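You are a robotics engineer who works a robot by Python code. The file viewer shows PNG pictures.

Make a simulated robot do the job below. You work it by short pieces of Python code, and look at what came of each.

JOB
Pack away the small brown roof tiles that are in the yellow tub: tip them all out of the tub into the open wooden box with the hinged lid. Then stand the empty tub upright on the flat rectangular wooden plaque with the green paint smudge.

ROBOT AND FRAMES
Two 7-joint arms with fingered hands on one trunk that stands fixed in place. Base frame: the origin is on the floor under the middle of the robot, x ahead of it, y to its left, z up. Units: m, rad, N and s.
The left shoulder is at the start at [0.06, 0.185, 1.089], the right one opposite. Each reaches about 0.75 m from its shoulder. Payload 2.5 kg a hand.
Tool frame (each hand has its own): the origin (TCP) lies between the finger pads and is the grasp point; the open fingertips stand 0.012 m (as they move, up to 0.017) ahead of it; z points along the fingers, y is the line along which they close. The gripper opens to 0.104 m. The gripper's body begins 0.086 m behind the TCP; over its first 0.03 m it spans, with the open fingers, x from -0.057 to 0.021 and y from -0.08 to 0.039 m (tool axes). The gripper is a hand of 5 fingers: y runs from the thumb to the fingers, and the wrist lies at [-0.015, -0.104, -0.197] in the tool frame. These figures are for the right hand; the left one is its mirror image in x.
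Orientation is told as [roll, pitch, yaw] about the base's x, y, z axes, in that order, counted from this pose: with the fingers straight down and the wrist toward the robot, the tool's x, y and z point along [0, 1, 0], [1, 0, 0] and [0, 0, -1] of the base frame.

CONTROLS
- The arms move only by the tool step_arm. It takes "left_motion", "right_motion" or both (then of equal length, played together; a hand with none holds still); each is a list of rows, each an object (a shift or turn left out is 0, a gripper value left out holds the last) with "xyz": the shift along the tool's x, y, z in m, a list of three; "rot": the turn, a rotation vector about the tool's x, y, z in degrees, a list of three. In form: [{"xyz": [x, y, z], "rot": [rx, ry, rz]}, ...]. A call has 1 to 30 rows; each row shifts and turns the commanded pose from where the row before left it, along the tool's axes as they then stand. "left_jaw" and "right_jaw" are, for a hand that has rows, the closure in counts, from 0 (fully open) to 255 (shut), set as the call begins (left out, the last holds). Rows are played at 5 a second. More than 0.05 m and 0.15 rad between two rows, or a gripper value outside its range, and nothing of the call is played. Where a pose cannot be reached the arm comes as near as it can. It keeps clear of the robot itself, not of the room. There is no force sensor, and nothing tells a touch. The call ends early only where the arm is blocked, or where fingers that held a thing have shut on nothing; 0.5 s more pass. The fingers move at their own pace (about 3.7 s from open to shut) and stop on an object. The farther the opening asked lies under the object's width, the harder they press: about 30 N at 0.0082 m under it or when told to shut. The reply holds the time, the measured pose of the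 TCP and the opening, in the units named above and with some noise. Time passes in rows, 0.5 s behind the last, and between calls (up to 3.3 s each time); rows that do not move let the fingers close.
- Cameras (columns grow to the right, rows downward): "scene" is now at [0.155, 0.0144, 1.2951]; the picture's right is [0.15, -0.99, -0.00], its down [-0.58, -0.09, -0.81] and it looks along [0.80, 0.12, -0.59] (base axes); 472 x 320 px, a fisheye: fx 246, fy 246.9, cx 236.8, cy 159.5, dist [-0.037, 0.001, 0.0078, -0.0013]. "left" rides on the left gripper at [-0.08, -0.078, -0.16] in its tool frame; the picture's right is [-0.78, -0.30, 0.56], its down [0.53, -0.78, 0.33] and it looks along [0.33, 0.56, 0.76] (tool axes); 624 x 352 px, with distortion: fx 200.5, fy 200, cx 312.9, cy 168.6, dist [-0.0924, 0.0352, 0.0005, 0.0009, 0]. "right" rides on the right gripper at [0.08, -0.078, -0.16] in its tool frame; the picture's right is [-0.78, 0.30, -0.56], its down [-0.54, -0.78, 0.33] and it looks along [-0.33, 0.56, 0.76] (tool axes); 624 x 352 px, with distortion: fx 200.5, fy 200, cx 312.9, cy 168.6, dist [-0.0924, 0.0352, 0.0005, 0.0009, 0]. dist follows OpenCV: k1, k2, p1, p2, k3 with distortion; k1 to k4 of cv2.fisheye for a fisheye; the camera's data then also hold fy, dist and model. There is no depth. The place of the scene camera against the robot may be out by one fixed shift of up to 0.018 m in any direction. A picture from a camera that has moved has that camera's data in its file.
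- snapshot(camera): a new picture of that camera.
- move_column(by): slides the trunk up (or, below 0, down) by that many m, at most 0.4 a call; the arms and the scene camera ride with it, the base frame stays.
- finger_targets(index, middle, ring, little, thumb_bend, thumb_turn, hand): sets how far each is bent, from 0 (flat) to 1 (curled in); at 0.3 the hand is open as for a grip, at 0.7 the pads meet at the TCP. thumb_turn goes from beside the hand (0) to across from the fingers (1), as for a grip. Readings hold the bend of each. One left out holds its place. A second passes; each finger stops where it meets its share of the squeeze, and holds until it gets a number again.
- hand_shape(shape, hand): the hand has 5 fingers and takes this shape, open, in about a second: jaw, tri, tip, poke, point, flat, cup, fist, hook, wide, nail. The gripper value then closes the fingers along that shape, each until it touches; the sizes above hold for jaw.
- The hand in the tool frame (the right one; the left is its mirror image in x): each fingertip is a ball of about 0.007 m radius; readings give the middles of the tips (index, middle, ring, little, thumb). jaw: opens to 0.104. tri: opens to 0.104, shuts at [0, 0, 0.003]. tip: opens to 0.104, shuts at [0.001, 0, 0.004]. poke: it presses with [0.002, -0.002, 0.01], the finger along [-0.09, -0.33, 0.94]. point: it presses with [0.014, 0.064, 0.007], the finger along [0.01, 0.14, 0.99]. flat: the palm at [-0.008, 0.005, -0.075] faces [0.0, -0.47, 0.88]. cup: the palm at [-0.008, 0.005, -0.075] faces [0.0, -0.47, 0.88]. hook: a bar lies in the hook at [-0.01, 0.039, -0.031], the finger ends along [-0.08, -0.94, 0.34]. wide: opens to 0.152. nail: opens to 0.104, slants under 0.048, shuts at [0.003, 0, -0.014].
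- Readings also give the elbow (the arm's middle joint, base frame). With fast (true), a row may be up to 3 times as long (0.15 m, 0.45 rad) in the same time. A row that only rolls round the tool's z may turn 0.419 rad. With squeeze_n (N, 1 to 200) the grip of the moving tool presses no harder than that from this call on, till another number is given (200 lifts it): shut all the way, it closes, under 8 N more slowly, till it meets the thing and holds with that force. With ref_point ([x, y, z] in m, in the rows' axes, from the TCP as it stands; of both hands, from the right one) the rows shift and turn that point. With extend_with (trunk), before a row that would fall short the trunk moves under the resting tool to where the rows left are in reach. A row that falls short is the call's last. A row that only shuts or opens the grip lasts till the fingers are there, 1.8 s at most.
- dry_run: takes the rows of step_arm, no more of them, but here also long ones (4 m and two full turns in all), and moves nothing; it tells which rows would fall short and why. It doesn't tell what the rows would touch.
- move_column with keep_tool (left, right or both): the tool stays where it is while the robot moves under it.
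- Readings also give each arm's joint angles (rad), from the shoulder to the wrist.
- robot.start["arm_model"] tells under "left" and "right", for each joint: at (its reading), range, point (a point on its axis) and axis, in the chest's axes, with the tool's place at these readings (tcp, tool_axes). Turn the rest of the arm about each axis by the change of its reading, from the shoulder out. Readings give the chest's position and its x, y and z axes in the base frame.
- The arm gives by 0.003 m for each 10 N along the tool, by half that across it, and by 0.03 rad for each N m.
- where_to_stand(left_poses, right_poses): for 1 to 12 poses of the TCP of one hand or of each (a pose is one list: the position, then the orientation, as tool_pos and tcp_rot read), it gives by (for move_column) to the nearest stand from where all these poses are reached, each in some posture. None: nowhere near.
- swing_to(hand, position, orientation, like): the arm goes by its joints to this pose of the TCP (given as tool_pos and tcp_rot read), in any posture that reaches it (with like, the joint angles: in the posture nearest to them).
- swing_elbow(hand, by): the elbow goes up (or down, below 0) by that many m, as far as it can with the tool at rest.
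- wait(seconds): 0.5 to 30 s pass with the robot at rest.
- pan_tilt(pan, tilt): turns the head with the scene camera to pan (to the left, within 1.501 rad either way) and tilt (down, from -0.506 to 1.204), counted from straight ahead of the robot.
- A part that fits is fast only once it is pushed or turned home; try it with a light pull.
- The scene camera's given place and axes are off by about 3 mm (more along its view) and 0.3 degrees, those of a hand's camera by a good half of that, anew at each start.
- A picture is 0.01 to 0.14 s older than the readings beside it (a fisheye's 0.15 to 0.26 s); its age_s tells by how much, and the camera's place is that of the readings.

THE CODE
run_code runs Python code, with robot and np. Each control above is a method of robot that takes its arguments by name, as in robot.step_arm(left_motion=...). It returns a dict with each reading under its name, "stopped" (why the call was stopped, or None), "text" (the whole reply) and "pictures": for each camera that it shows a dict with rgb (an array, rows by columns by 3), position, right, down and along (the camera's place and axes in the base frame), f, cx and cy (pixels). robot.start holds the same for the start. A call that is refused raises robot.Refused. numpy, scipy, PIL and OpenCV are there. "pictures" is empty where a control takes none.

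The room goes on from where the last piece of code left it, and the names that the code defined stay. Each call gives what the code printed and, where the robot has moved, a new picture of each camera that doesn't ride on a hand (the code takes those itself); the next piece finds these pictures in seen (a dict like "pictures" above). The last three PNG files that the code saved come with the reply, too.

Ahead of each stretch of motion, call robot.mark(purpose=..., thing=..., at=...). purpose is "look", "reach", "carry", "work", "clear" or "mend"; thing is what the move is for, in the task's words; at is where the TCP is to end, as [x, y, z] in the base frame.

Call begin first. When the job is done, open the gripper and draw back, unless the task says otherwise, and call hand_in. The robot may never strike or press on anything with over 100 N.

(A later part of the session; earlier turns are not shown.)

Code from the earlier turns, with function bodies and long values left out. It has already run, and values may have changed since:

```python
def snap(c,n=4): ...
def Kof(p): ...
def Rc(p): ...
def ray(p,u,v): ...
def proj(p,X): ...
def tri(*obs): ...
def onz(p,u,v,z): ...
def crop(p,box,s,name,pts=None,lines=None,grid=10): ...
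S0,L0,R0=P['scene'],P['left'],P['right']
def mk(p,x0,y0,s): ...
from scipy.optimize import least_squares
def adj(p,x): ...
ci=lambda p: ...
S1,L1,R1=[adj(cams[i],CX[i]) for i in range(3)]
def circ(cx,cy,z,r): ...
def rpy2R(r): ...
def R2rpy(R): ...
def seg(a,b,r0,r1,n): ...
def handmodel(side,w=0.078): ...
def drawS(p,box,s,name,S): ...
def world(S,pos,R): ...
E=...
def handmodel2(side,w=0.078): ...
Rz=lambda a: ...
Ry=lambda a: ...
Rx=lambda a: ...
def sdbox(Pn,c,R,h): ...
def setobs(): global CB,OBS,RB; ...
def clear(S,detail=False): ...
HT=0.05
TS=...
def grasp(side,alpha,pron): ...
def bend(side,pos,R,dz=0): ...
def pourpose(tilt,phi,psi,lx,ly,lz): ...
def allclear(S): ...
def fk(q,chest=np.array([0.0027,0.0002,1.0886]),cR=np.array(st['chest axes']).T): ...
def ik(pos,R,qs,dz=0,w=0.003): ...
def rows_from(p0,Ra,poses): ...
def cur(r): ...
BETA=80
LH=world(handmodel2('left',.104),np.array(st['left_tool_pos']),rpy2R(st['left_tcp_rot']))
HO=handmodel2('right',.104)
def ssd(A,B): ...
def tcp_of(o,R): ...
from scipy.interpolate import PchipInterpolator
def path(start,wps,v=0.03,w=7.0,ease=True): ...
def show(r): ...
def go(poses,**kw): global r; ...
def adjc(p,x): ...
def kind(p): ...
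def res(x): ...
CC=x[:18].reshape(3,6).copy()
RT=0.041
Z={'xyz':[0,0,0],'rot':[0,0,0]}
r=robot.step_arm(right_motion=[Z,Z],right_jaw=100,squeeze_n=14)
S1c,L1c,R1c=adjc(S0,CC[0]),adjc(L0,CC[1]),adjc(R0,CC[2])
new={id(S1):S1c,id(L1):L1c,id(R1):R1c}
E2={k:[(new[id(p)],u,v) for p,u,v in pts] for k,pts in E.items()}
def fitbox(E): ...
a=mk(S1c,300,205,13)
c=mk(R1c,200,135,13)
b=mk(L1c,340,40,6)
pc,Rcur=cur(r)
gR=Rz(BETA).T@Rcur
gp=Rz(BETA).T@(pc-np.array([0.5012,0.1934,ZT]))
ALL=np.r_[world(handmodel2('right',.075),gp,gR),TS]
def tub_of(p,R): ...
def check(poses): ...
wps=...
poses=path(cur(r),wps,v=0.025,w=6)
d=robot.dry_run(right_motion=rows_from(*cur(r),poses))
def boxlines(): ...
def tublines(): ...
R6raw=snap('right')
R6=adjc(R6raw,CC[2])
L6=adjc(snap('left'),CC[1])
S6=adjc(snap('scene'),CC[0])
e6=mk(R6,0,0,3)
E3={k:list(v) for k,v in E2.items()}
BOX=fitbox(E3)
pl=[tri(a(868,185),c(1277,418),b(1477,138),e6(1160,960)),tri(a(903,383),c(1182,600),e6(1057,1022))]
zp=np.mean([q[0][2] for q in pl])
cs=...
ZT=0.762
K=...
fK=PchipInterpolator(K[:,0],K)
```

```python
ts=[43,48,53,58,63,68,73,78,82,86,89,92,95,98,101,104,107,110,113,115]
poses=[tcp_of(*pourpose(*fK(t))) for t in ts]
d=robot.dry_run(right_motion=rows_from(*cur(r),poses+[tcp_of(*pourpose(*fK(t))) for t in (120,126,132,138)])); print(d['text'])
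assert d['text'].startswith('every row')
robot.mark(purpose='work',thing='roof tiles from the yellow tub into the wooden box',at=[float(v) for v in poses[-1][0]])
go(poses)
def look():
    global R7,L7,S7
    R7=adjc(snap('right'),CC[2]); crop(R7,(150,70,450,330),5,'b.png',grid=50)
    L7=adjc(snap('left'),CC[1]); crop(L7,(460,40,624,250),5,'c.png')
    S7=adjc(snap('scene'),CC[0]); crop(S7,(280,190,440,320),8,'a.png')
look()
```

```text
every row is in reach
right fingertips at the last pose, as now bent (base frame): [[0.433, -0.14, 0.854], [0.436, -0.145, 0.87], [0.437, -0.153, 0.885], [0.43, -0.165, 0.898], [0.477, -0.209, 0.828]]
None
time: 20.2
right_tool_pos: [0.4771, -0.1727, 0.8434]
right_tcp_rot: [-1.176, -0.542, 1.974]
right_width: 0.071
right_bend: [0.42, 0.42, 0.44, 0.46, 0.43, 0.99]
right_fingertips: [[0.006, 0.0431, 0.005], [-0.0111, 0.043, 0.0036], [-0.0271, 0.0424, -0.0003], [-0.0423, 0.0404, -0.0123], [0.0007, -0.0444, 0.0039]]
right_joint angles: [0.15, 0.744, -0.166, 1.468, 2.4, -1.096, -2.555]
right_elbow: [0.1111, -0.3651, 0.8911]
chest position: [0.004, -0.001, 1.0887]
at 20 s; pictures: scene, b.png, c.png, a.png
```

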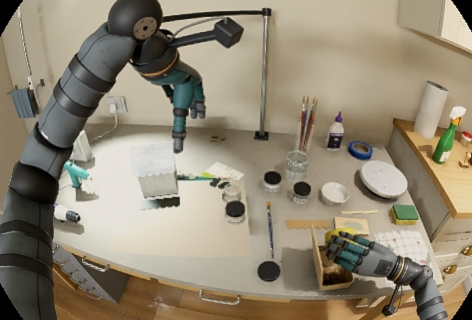

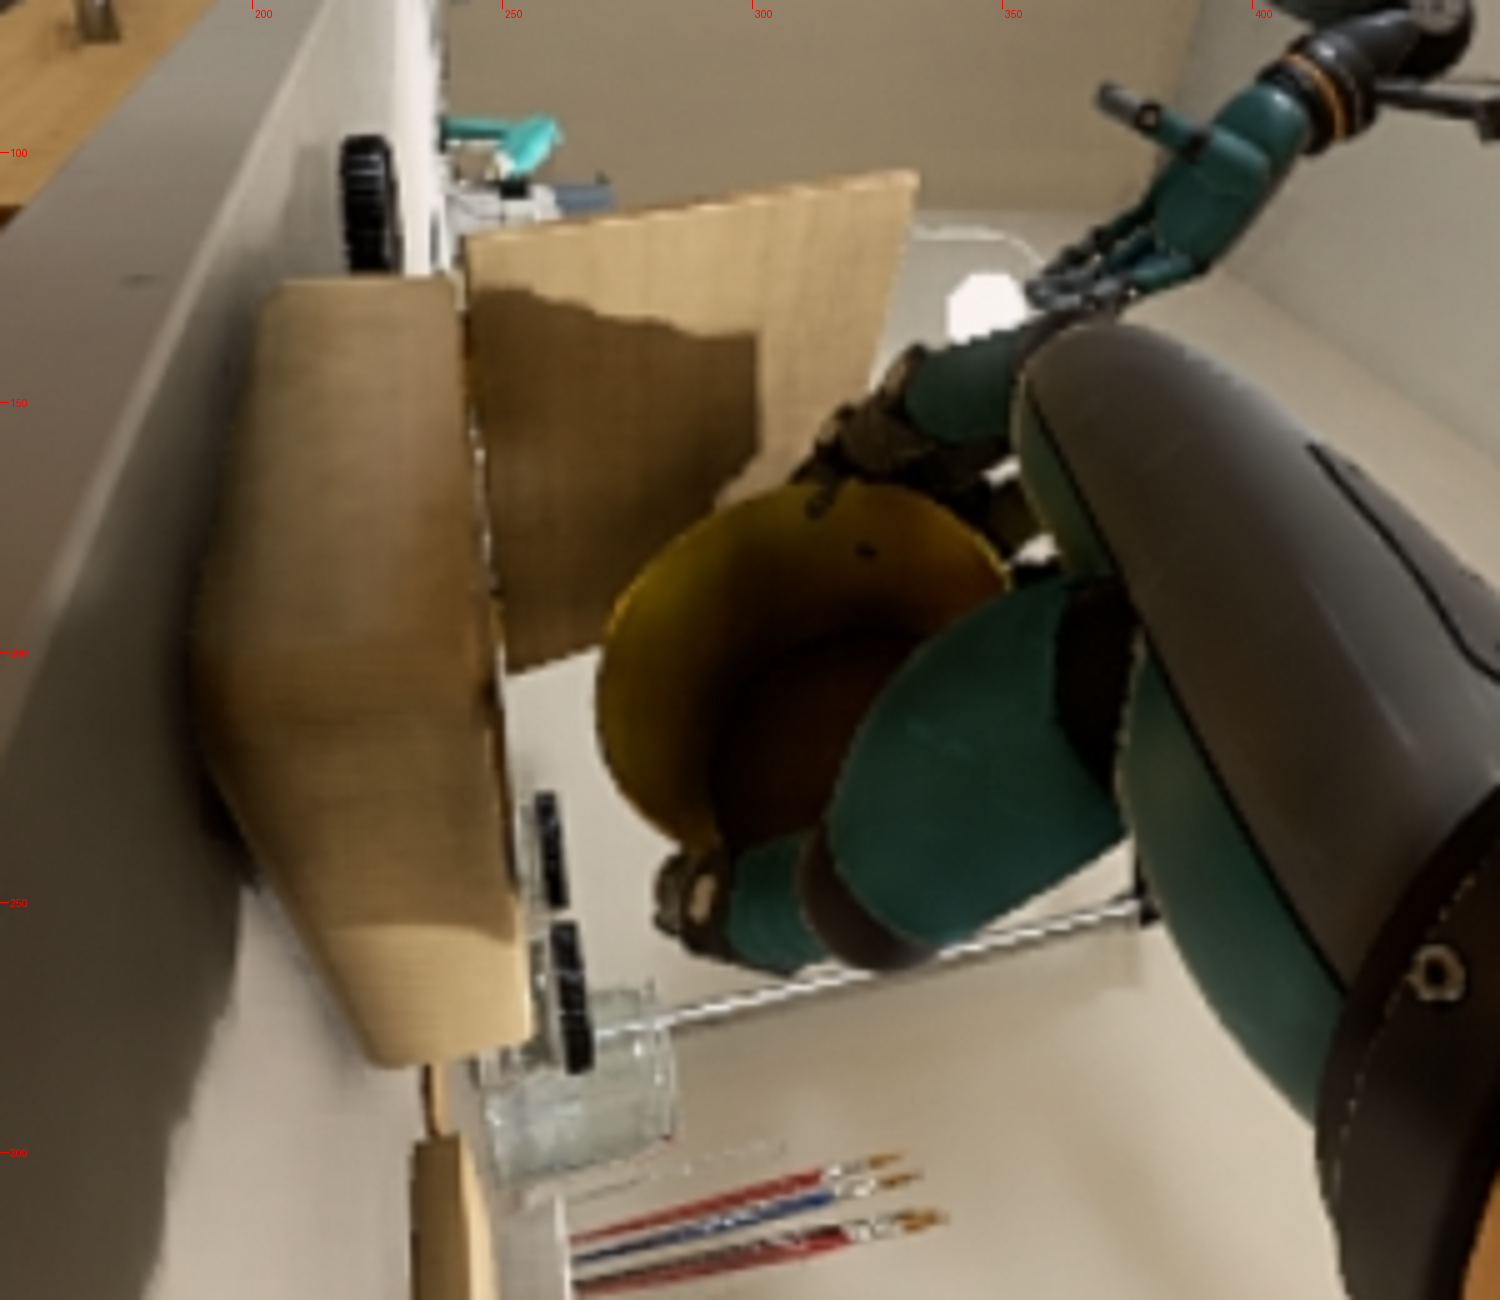

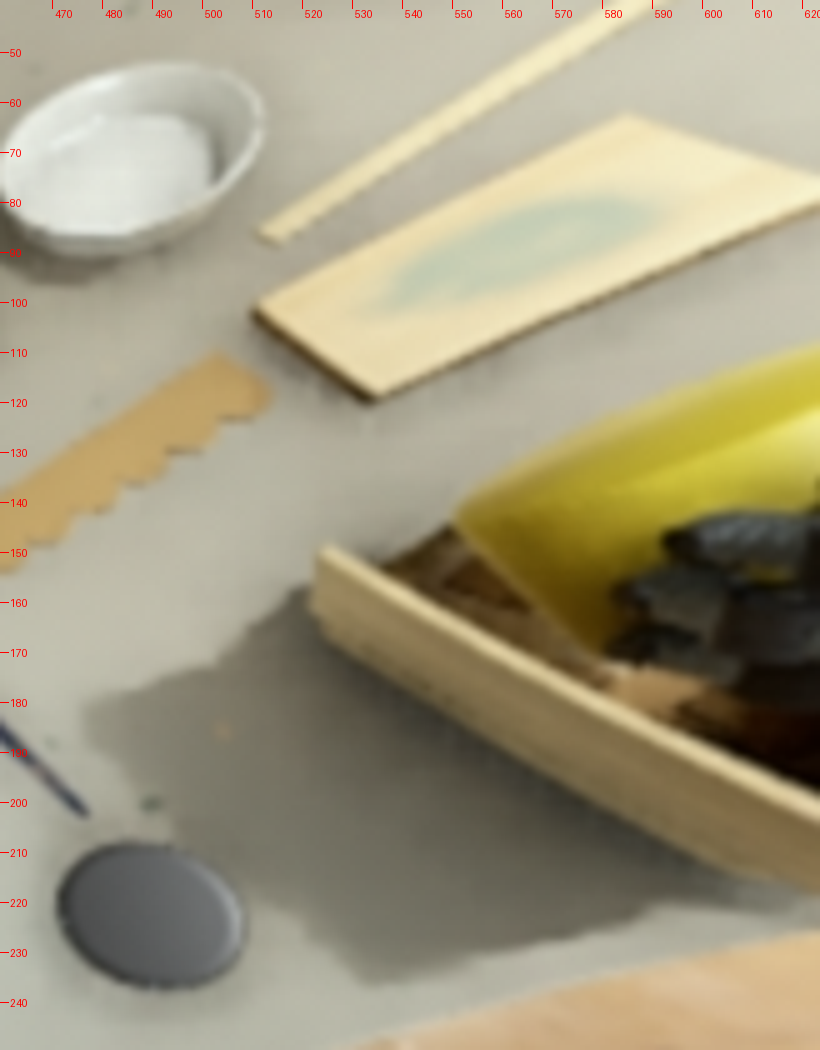

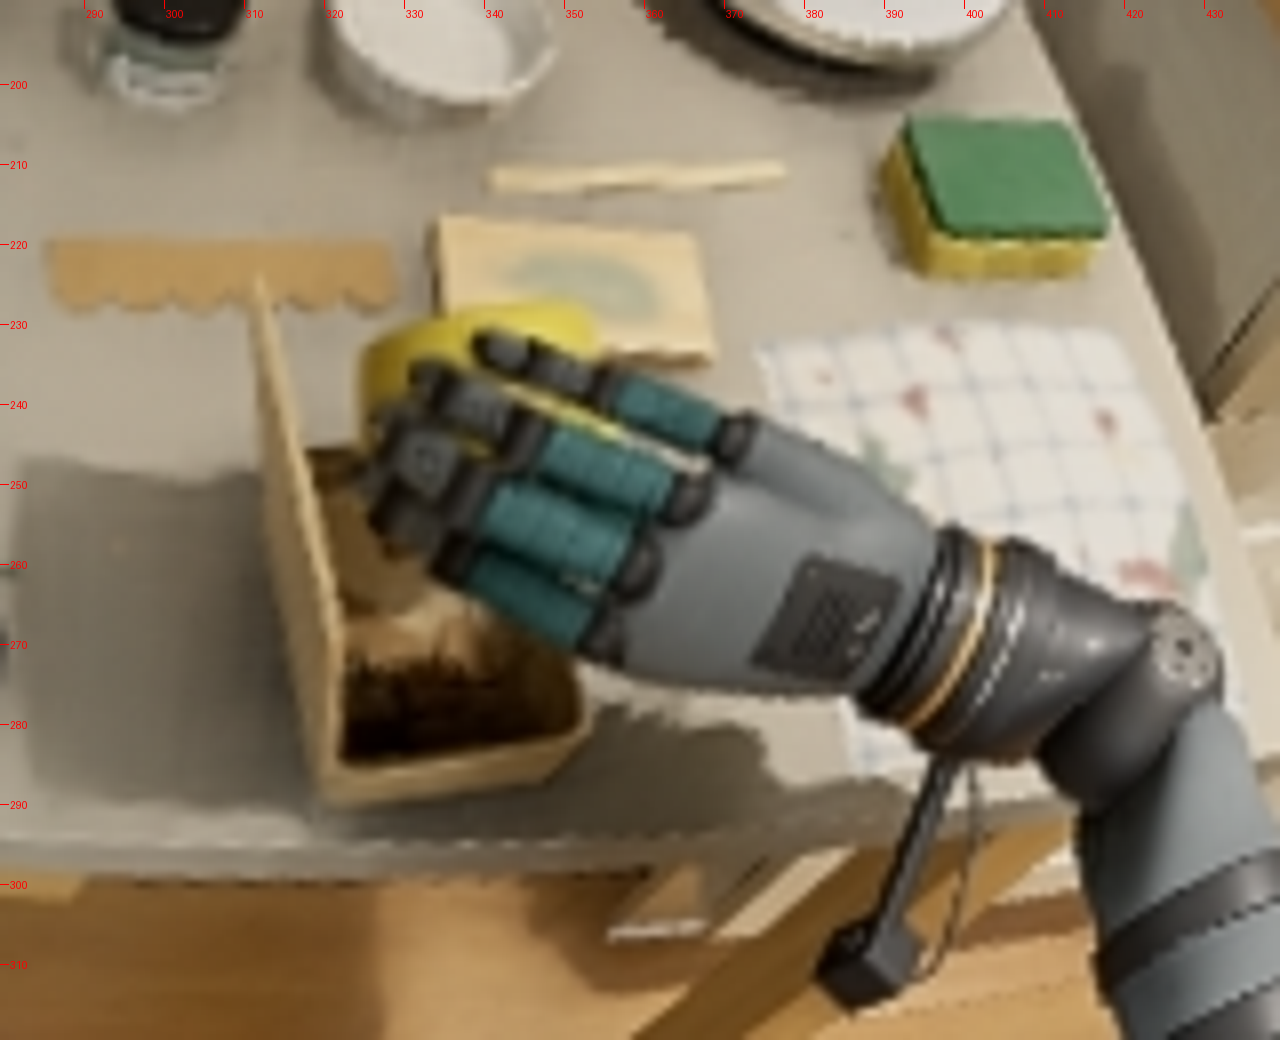

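```python
def bright(p,g=0.45):
    q=dict(p); q['rgb']=(255*(p['rgb']/255.)**g).astype(np.uint8); return q
R7=adjc(snap('right',10),CC[2])
crop(bright(R7),(255,150,365,255),9,'b.png')
crop(bright(S7,0.55),(305,230,375,300),13,'a.png')
crop(R7,(205,270,285,352),11,'c.png',grid=5)
for u,v in ((241,296.5),(232,296.5)):
    o,d=ray(R7,u,v); t=np.linalg.norm(np.array([0.5851,-0.1954])-o[:2])/np.linalg.norm(d[:2]); print(o+d*t)
```

```text
[ 0.58536271 -0.19603405  0.76964474]
[ 0.58454775 -0.19408163  0.76004244]
at 20 s; pictures: b.png, a.png, c.png
```

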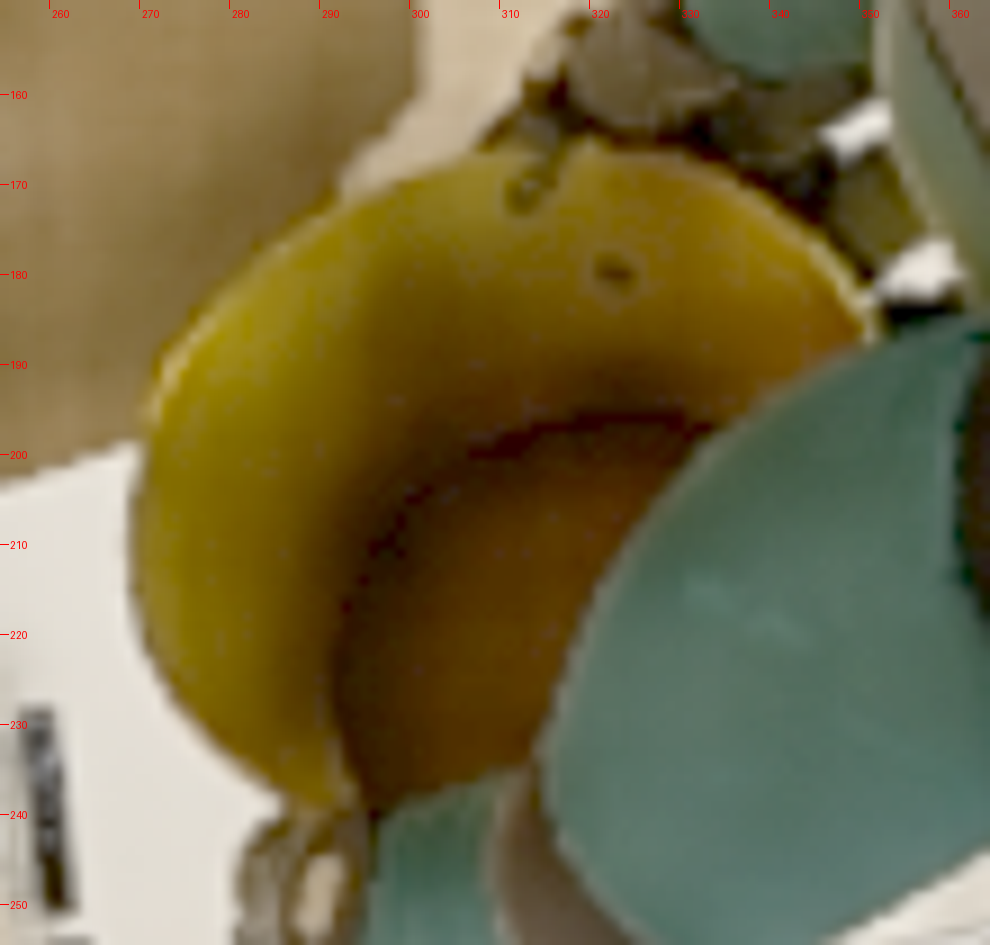

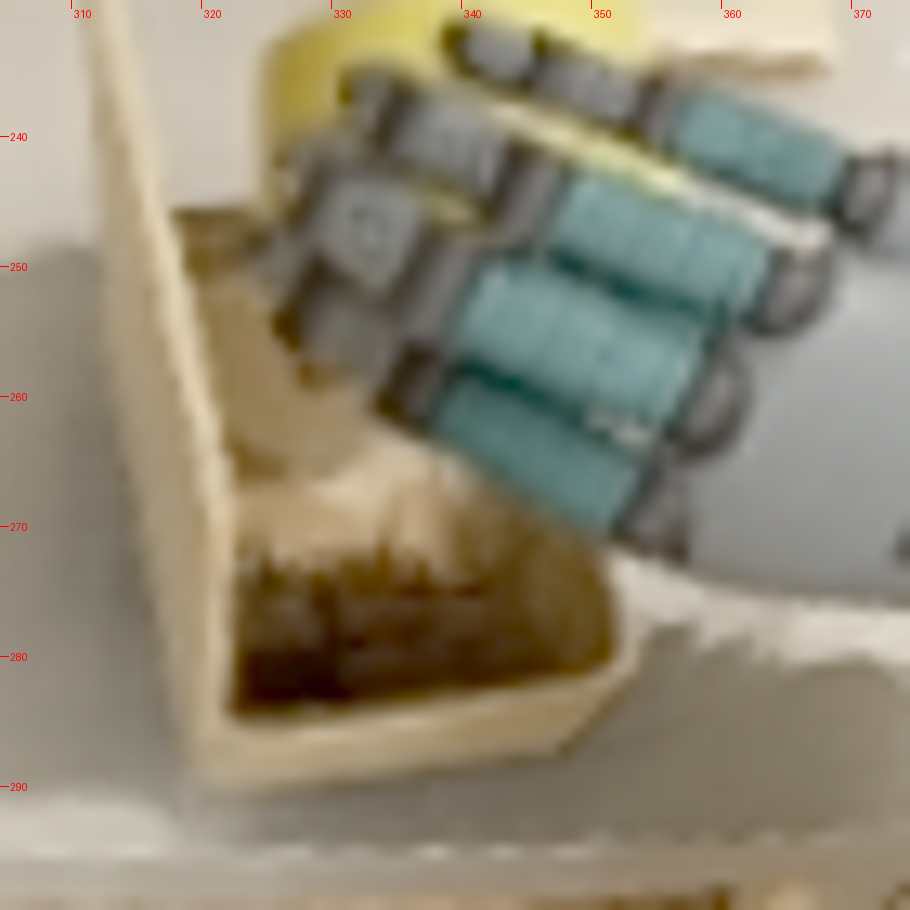

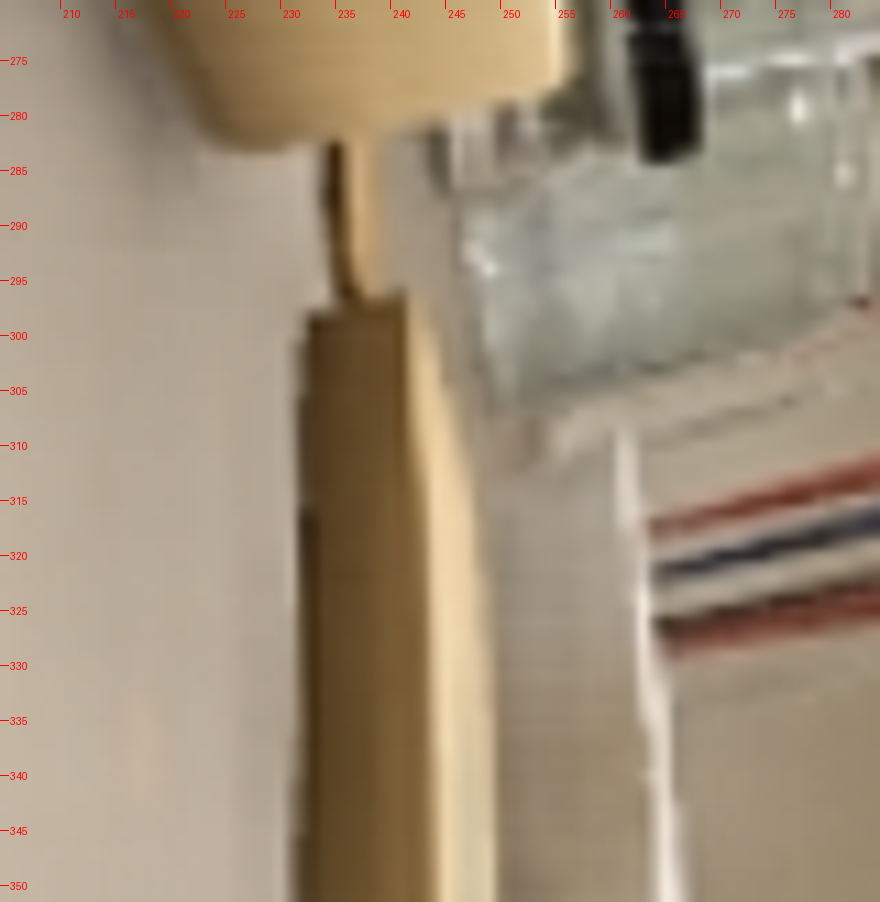

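```python
PLQ=np.array([0.6115,-0.252,0.7635+0.0095]); BP=60
wps=[tcp_of(*pourpose(92,35,172,0.026,-0.012,0.032)),tcp_of(*pourpose(60,35,152,0.05,-0.04,0.062)),tcp_of(*pourpose(28,35,122,0.09,-0.052,0.075)),tcp_of(PLQ+[-0.004,0.002,0.04],Rz(BP+5)),tcp_of(PLQ+[0,0,0.018],Rz(BP))]
poses=path(cur(r),wps,v=0.02,w=7.5); print(len(poses)); check(poses)
d=robot.dry_run(right_motion=rows_from(*cur(r),poses+[tcp_of(PLQ,Rz(BP))])); print(d['text'])
assert d['text'].startswith('every row') and min(clear(world(ALL,*tub_of(*q))) for q in poses)>0.012
robot.mark(purpose='carry',thing='empty yellow tub to the wooden plaque',at=[float(v) for v in tcp_of(PLQ,Rz(BP))[0]])
go(poses)
R8=adjc(snap('right'),CC[2]); crop(R8,(100,90,420,340),5,'b.png',grid=50,lines=tublines()+[circ(PLQ[0],PLQ[1],0.771,0.035),np.r_[cs.mean(0),cs.mean(0)[:1]]])
L8=adjc(snap('left'),CC[1]); crop(L8,(460,0,624,250),5,'c.png',lines=tublines())
S8=adjc(snap('scene'),CC[0]); crop(S8,(290,170,430,300),8,'a.png',lines=tublines())
```

```text
22
[ 0.481 -0.173  0.846] tilt 112 ('lid', 0.0153) left hand 0.347
[ 0.49  -0.175  0.852] tilt 105 ('lid', 0.0203) left hand 0.346
[ 0.498 -0.178  0.857] tilt 98 ('lid', 0.026) left hand 0.344
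[ 0.506 -0.182  0.862] tilt 91 ('lid', 0.0319) left hand 0.342
[ 0.515 -0.187  0.867] tilt 84 ('lid', 0.0395) left hand 0.344
[ 0.524 -0.194  0.872] tilt 78 ('far', 0.0436) left hand 0.344
[ 0.533 -0.202  0.876] tilt 72 ('far', 0.0475) left hand 0.347
[ 0.542 -0.209  0.879] tilt 66 ('far', 0.051) left hand 0.351
[ 0.55  -0.216  0.879] tilt 59 ('far', 0.0535) left hand 0.357
[ 0.557 -0.221  0.879] tilt 54 ('far', 0.056) left hand 0.366
[ 0.564 -0.226  0.878] tilt 49 ('far', 0.0588) left hand 0.376
[ 0.571 -0.231  0.877] tilt 43 ('right', 0.0618) left hand 0.387
[ 0.578 -0.235  0.876] tilt 38 ('right', 0.0642) left hand 0.384
[ 0.583 -0.239  0.875] tilt 32 ('table', 0.0641) left hand 0.38
[ 0.588 -0.241  0.873] tilt 27 ('table', 0.0631) left hand 0.377
[ 0.592 -0.242  0.871] tilt 22 ('table', 0.062) left hand 0.379
[ 0.596 -0.242  0.868] tilt 17 ('table', 0.0606) left hand 0.382
[ 0.599 -0.243  0.864] tilt 12 ('table', 0.0586) left hand 0.386
[ 0.603 -0.244  0.859] tilt 7 ('table', 0.0558) left hand 0.391
[ 0.606 -0.245  0.853] tilt 2 ('table', 0.0518) left hand 0.398
[ 0.61  -0.246  0.84 ] tilt 0 ('table', 0.0394) left hand 0.404
[ 0.612 -0.247  0.828] tilt 0 ('table', 0.028) left hand 0.408
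every row is in reach
right fingertips at the last pose, as now bent (base frame): [[0.652, -0.262, 0.813], [0.647, -0.271, 0.799], [0.64, -0.282, 0.789], [0.629, -0.297, 0.784], [0.574, -0.223, 0.809]]
None
time: 25.2
right_tool_pos: [0.6114, -0.2475, 0.8287]
right_tcp_rot: [0.921, 0.001, -0.519]
right_width: 0.071
right_bend: [0.42, 0.42, 0.44, 0.46, 0.43, 0.99]
right_fingertips: [[0.006, 0.0431, 0.005], [-0.0111, 0.043, 0.0036], [-0.0271, 0.0424, -0.0003], [-0.0423, 0.0404, -0.0123], [0.0007, -0.0444, 0.0039]]
right_joint angles: [0.922, 0.997, -1.155, 1.372, 1.147, -0.297, 1.274]
right_elbow: [0.193, -0.4016, 0.9978]
chest position: [0.0049, -0.0004, 1.0885]
at 25 s; pictures: scene, b.png, c.png, a.png
```

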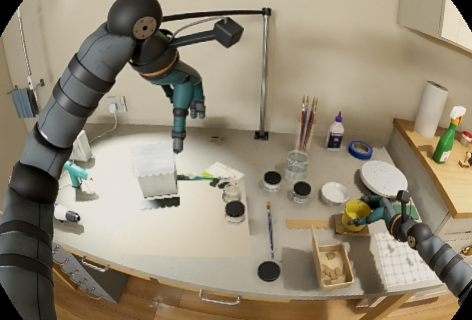

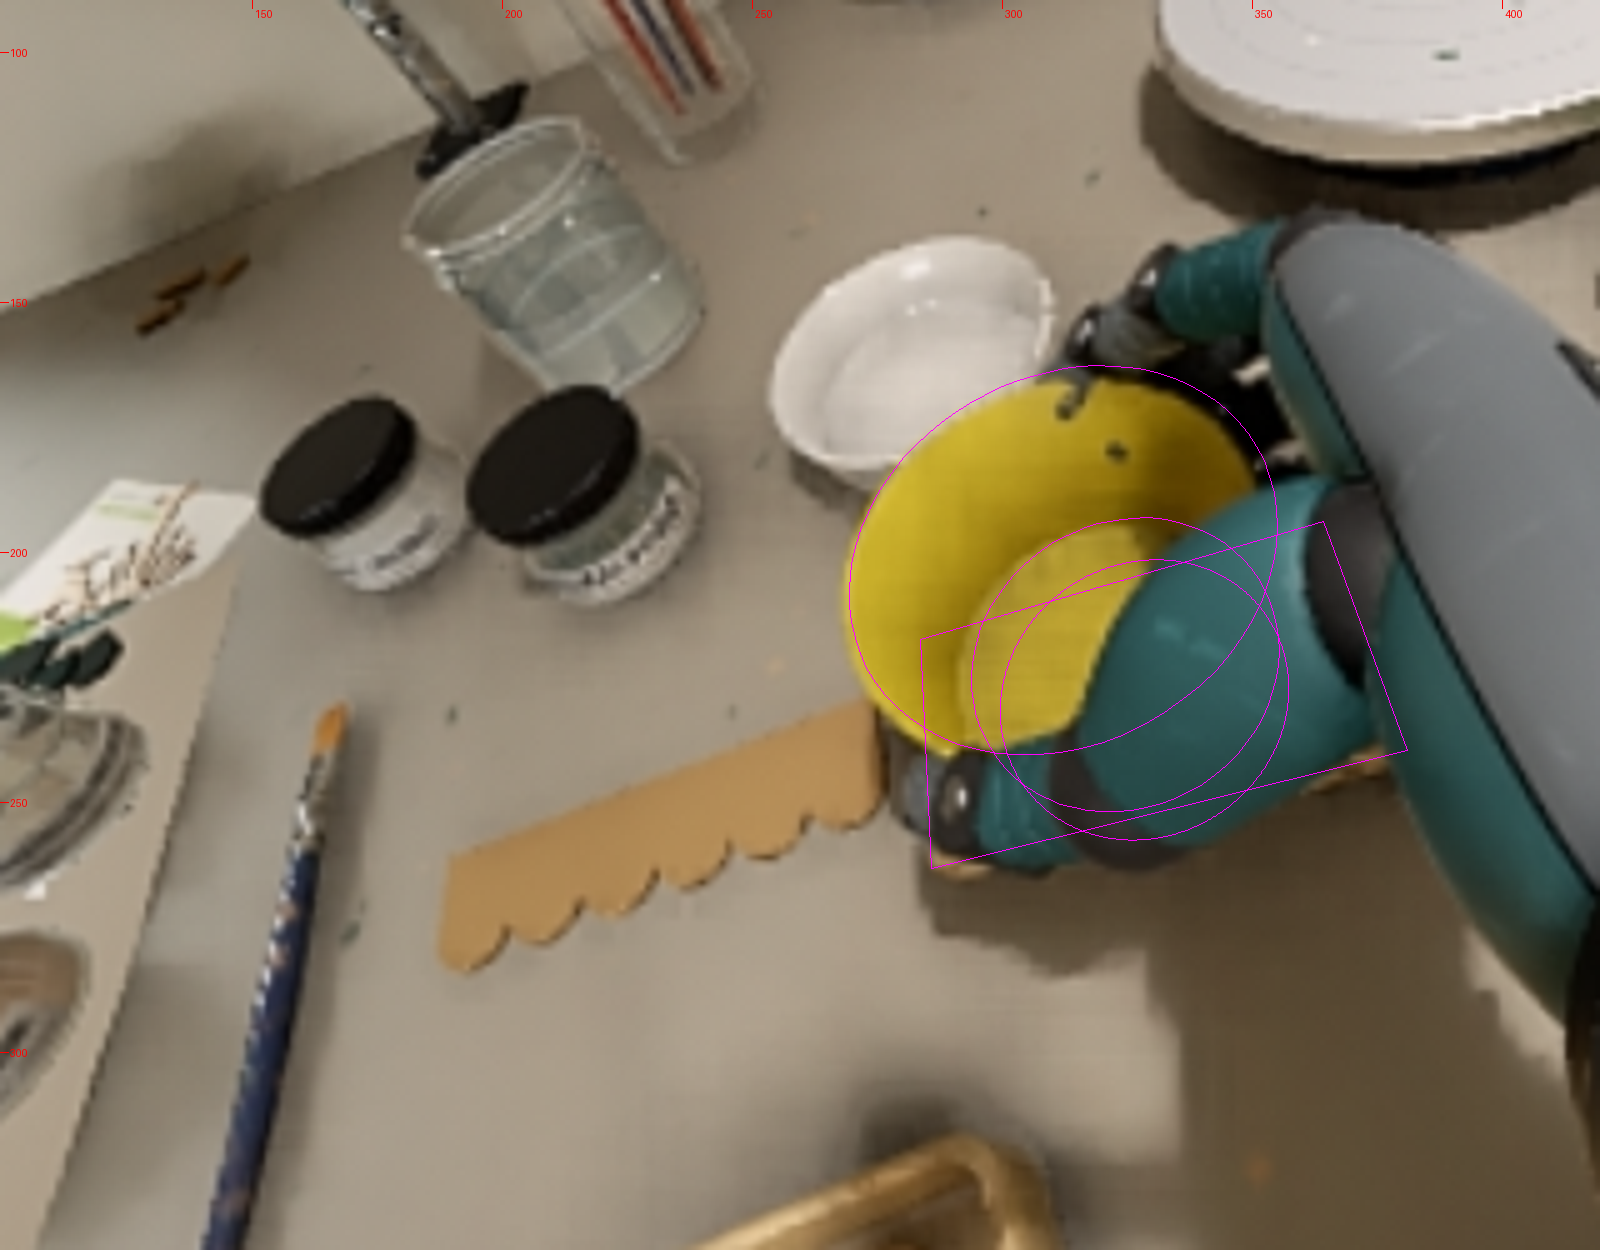

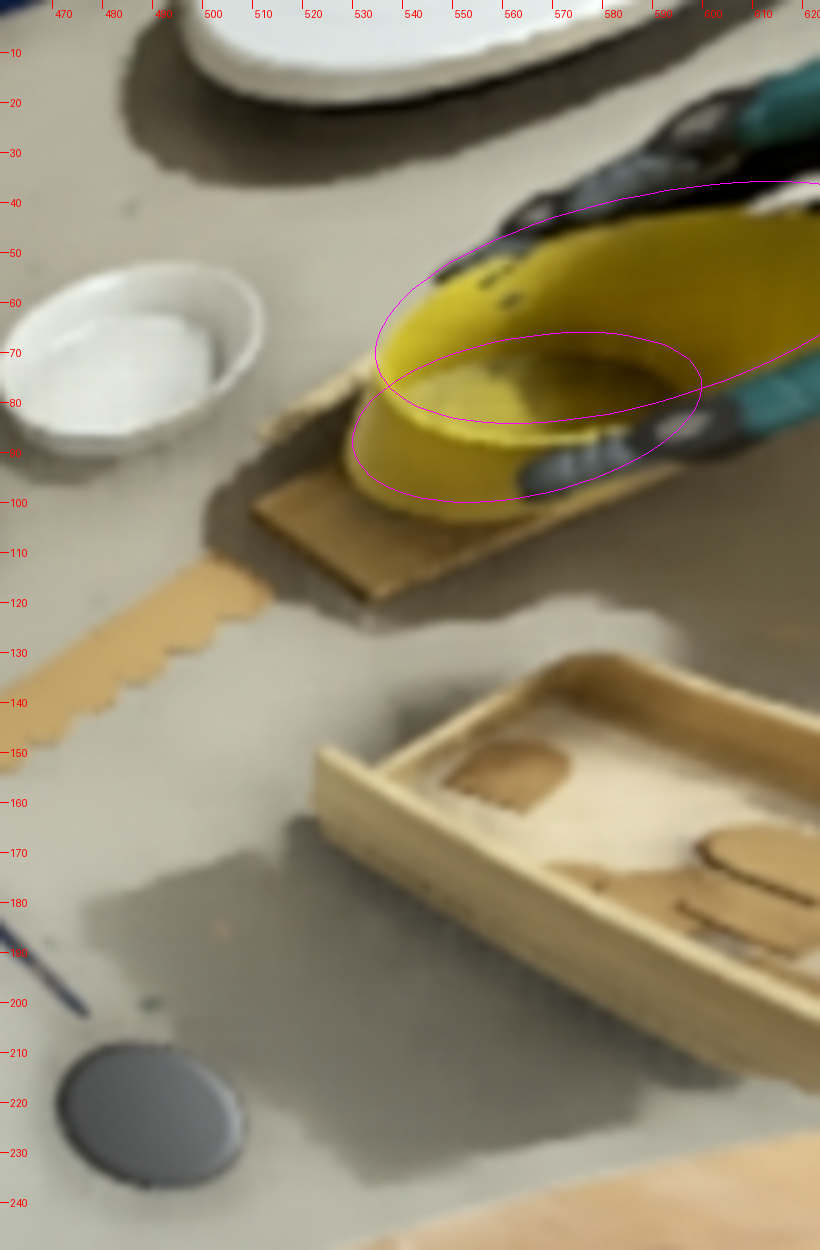

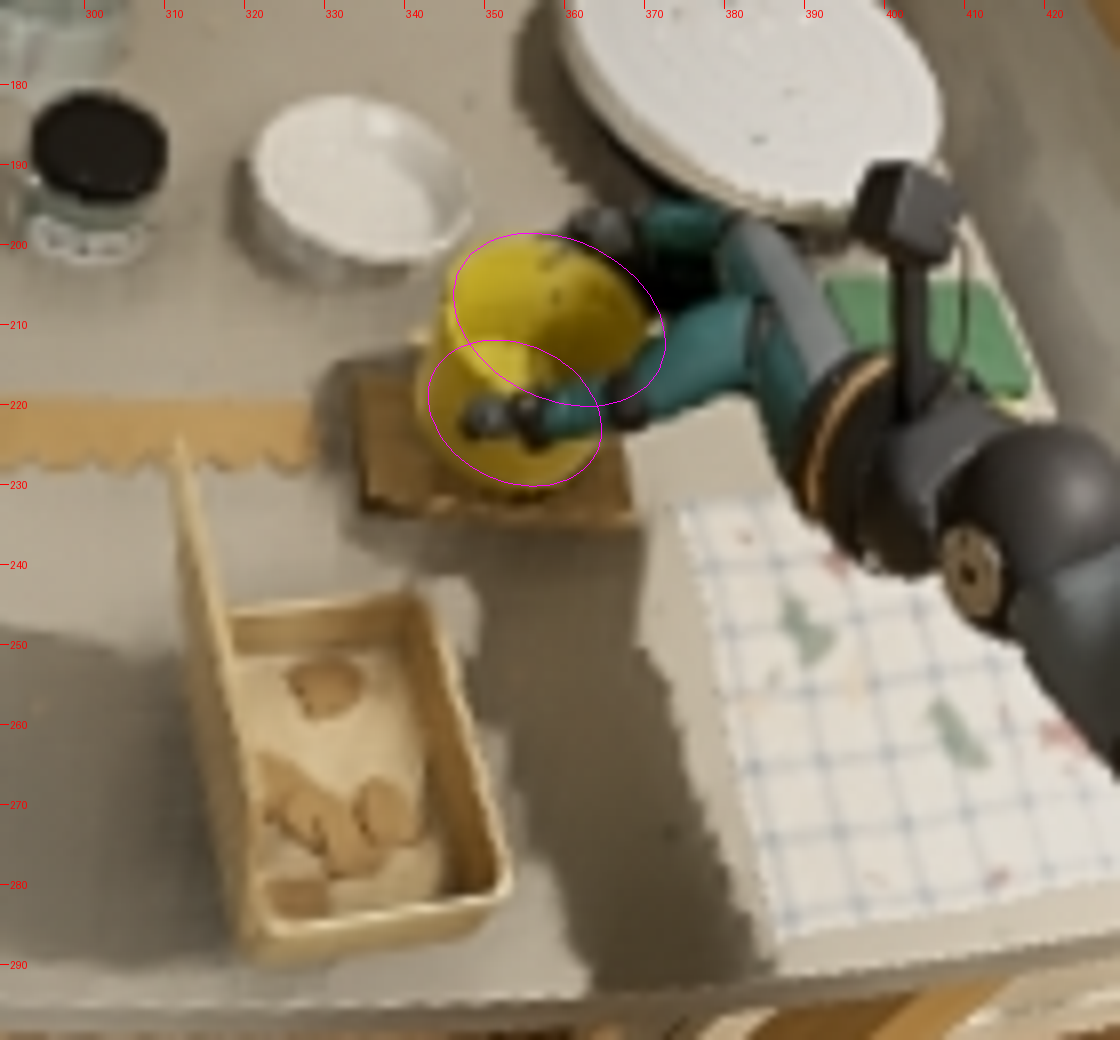

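```python
pf,Rf=tcp_of(PLQ+[0.0012,-0.002,-0.0007],Rz(BP)); print(pf)
go([(pf+[0,0,h],Rf) for h in (0.013,0.007,0.003,0.001,0)])
R9=adjc(snap('right'),CC[2]); crop(R9,(100,90,420,340),5,'b.png',grid=50,lines=tublines())
L9=adjc(snap('left'),CC[1]); crop(L9,(490,20,624,130),8,'c.png')
S9=adjc(snap('scene'),CC[0]); crop(S9,(320,185,400,250),12,'a.png')
```

```text
[ 0.61286375 -0.24916438  0.8095    ]
None
time: 26.5
right_tool_pos: [0.6136, -0.2495, 0.8111]
right_tcp_rot: [0.921, 0.001, -0.516]
right_width: 0.071
right_bend: [0.42, 0.42, 0.44, 0.46, 0.43, 0.99]
right_fingertips: [[0.006, 0.0431, 0.005], [-0.0111, 0.043, 0.0036], [-0.0271, 0.0424, -0.0003], [-0.0423, 0.0404, -0.0123], [0.0014, -0.0439, 0.0029]]
right_joint angles: [0.909, 0.969, -1.18, 1.309, 1.213, -0.244, 1.196]
right_elbow: [0.1968, -0.3979, 0.9894]
chest position: [0.0033, 0.0004, 1.0895]
at 26 s; pictures: scene, b.png, c.png, a.png
```

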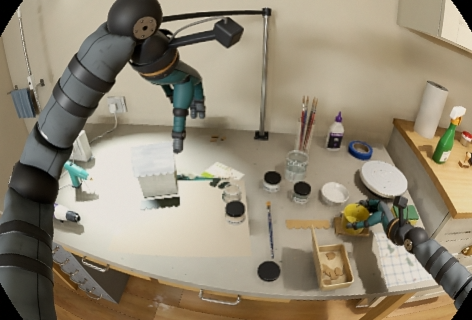

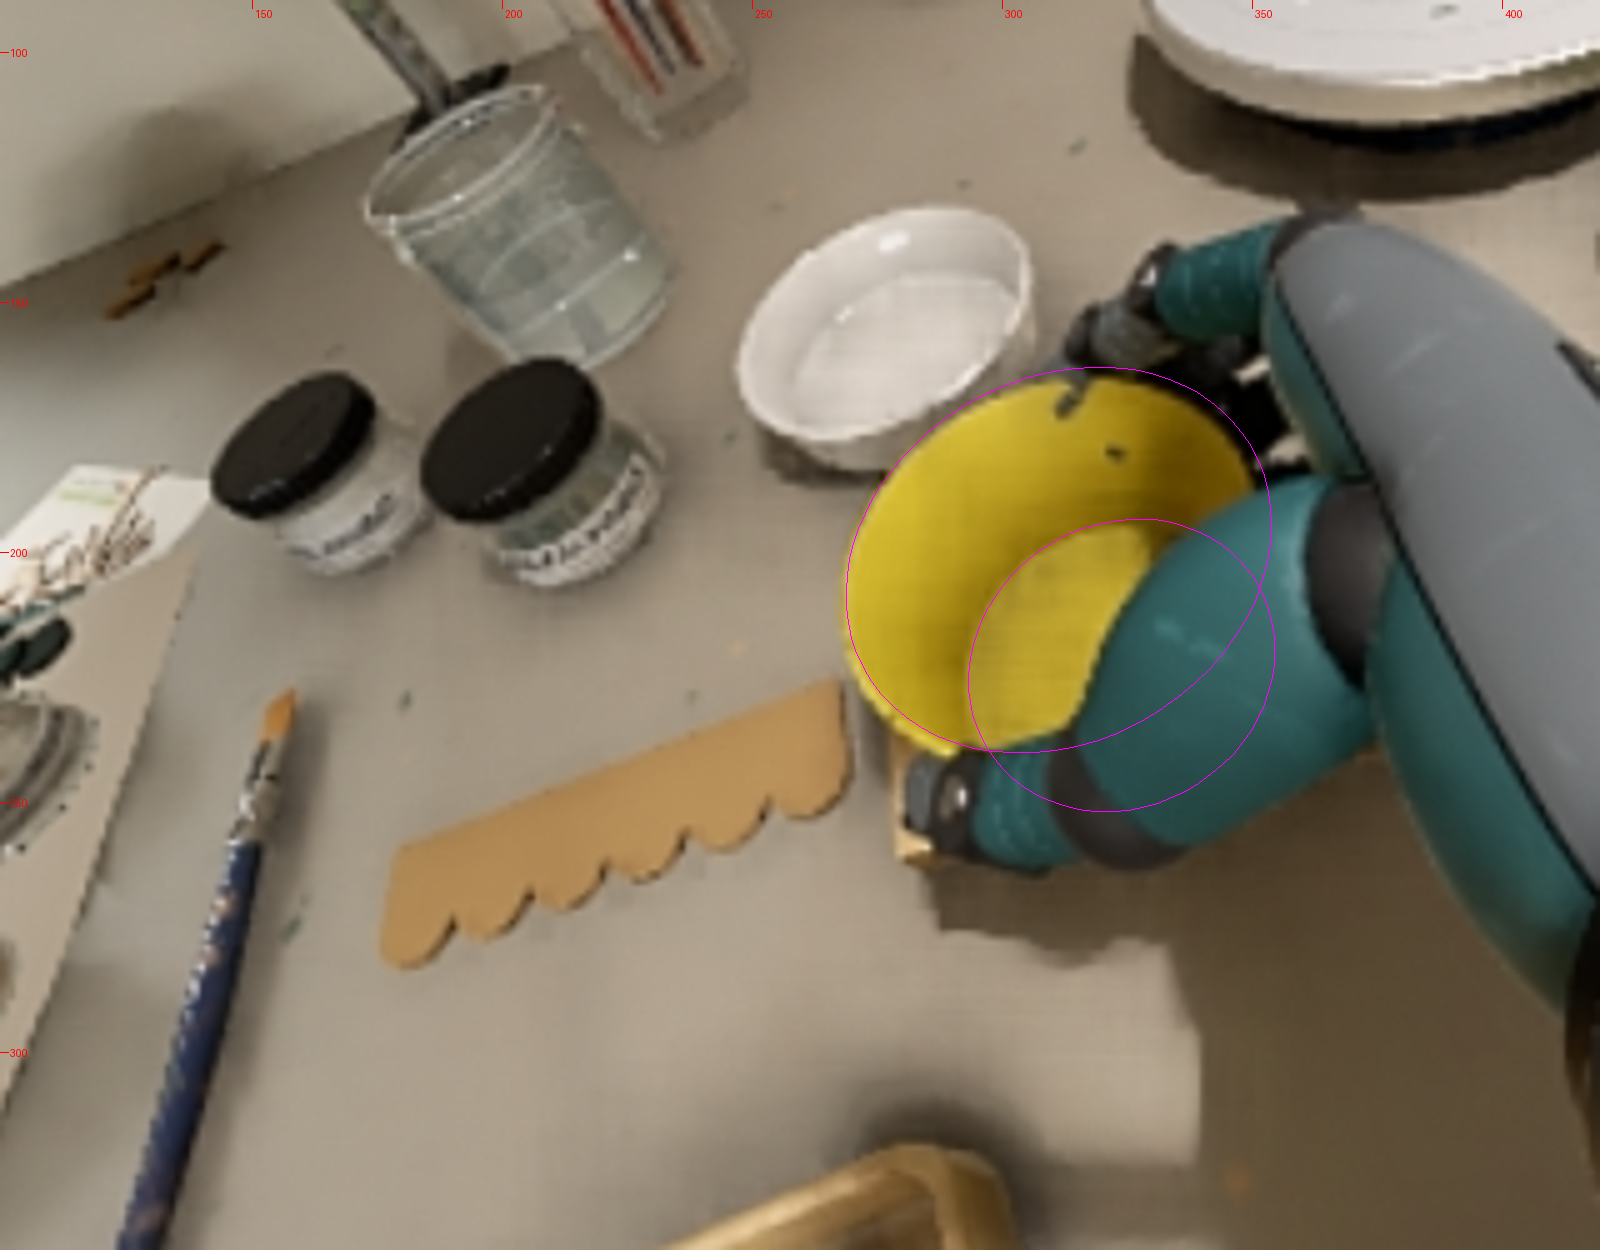

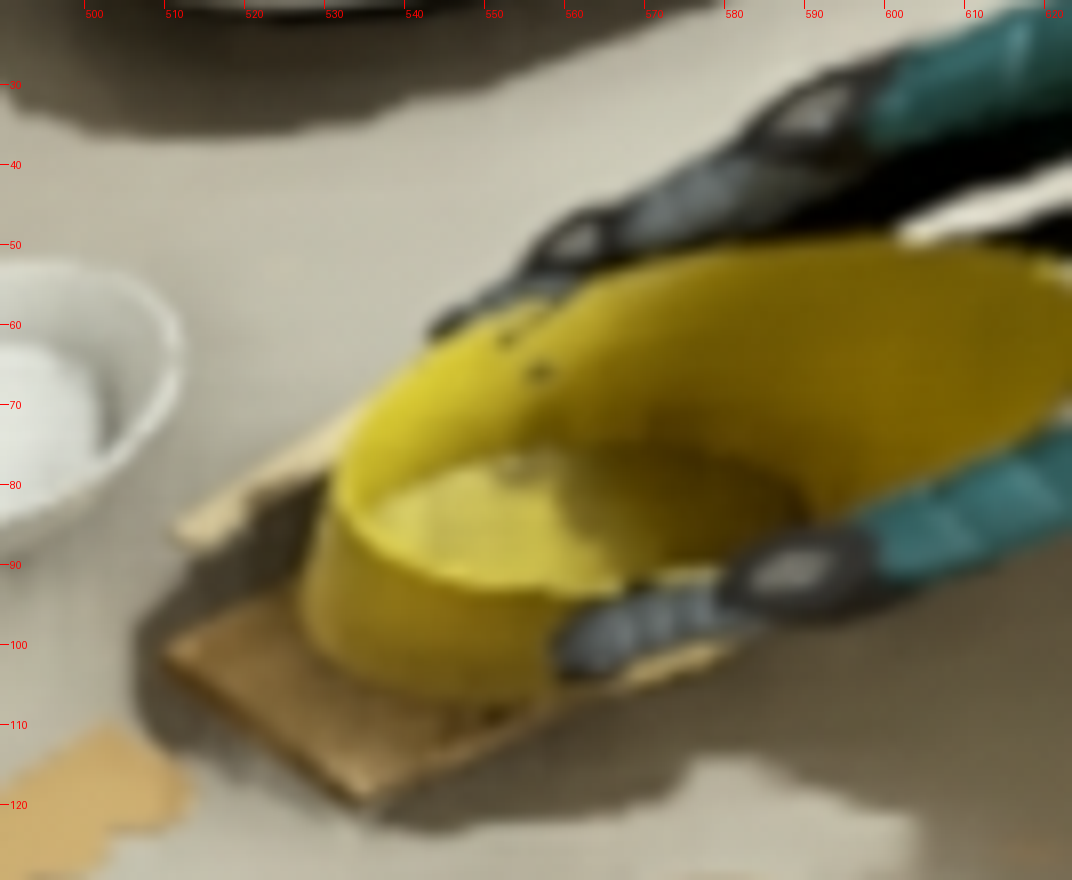

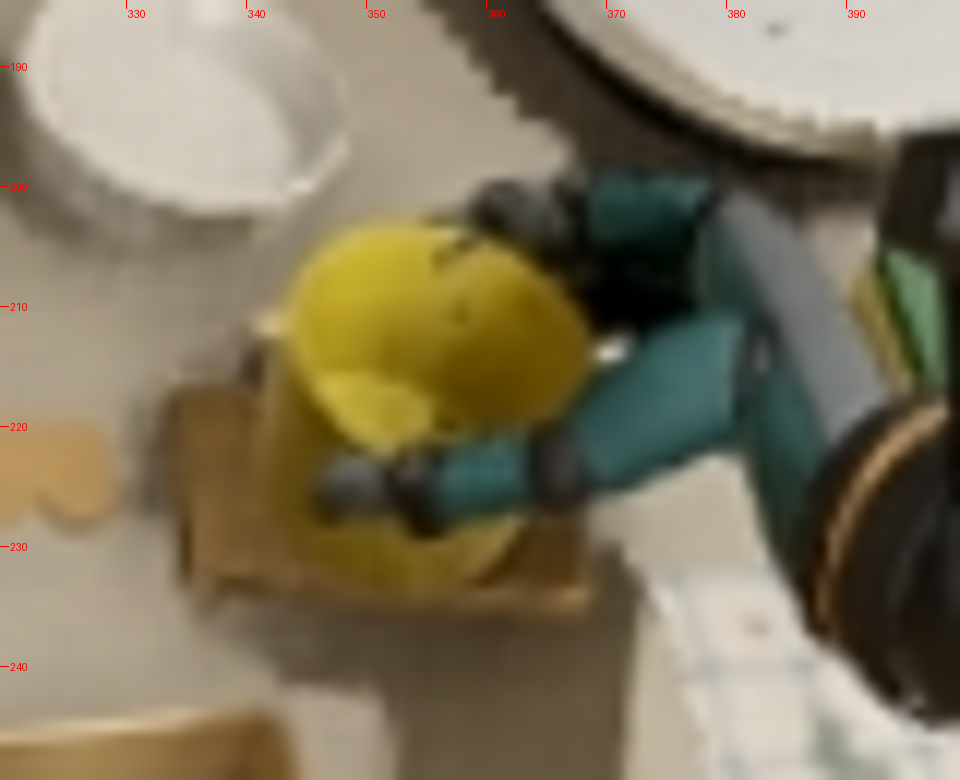

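```python
p0,Rr=cur(r); end=p0-Rr[:,2]*0.13+[0,0,0.07]
robot.mark(purpose='clear',thing='empty yellow tub',at=[float(v) for v in end])
r=robot.step_arm(right_motion=[Z],right_jaw=0); show(r)
assert r['right_width']>0.098
poses=path(cur(r),[(p0-Rr[:,2]*0.045+[0,0,0.012],Rr),(end,Rr)],v=0.025)
d=robot.dry_run(right_motion=rows_from(*cur(r),poses)); print(d['text'],[clear(world(HO,*q),True) for q in poses])
assert d['text'].startswith('every row')
go(poses)
RA=adjc(snap('right'),CC[2]); crop(RA,(0,0,624,352),3,'b.png',grid=50)
LA=adjc(snap('left'),CC[1]); crop(LA,(340,0,624,352),4,'c.png',grid=50)
SA=adjc(snap('scene'),CC[0]); crop(SA,(160,150,460,320),6,'a.png')
```

```text
None
time: 29.1
right_tool_pos: [0.6125, -0.2484, 0.8083]
right_tcp_rot: [0.919, 0.003, -0.518]
right_width: 0.0973
right_bend: [0.3, 0.3, 0.3, 0.32, 0.33, 0.97]
right_fingertips: [[0.0063, 0.0594, 0.003], [-0.0113, 0.0592, 0.0038], [-0.0276, 0.0602, -0.0004], [-0.0432, 0.056, -0.0173], [-0.0006, -0.0604, 0.0022]]
right_joint angles: [0.901, 0.969, -1.176, 1.312, 1.197, -0.246, 1.208]
right_elbow: [0.1962, -0.3956, 0.9894]
chest position: [0.0041, -0.0006, 1.0876]
Traceback (most recent call last):
  File "code28", line 5, in <module>
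    assert r['right_width']>0.098
           ^^^^^^^^^^^^^^^^^^^^^^
AssertionError
at 29 s; pictures: scene
```

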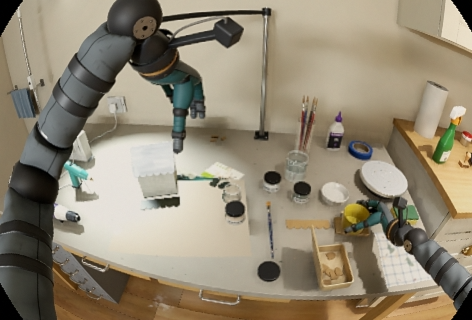

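```python
poses=path(cur(r),[(p0-Rr[:,2]*0.045+[0,0,0.012],Rr),(end,Rr)],v=0.025)
d=robot.dry_run(right_motion=rows_from(*cur(r),poses)); print(d['text'],[clear(world(HO,*q),True) for q in poses])
assert d['text'].startswith('every row')
go(poses)
RA=adjc(snap('right'),CC[2]); crop(RA,(0,0,624,352),3,'b.png',grid=50)
LA=adjc(snap('left'),CC[1]); crop(LA,(340,0,624,352),4,'c.png',grid=50)
SA=adjc(snap('scene'),CC[0]); crop(SA,(160,150,460,320),6,'a.png')
```

```text
every row is in reach
right fingertips at the last pose, as now bent (base frame): [[0.616, -0.363, 0.964], [0.611, -0.371, 0.95], [0.606, -0.383, 0.94], [0.59, -0.402, 0.938], [0.511, -0.307, 0.96]] [('table', 0.0232), ('table', 0.0405), ('table', 0.0584), ('table', 0.077), ('table', 0.0959), ('table', 0.1154), ('table', 0.1353), ('table', 0.1558), ('table', 0.1662)]
None
time: 34.0
right_tool_pos: [0.5618, -0.3388, 0.9604]
right_tcp_rot: [0.919, 0.003, -0.518]
right_width: 0.0973
right_bend: [0.3, 0.3, 0.3, 0.32, 0.33, 0.97]
right_fingertips: [[0.0063, 0.0594, 0.003], [-0.0113, 0.0592, 0.0038], [-0.0276, 0.0602, -0.0004], [-0.0432, 0.056, -0.0173], [-0.0006, -0.0604, 0.0022]]
right_joint angles: [1.054, 1.356, -1.012, 1.524, 1.721, -0.569, 0.843]
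right_elbow: [0.129, -0.4438, 1.0573]
chest position: [0.0037, -0.0011, 1.0876]
at 36 s; pictures: scene, b.png, c.png, a.png
```

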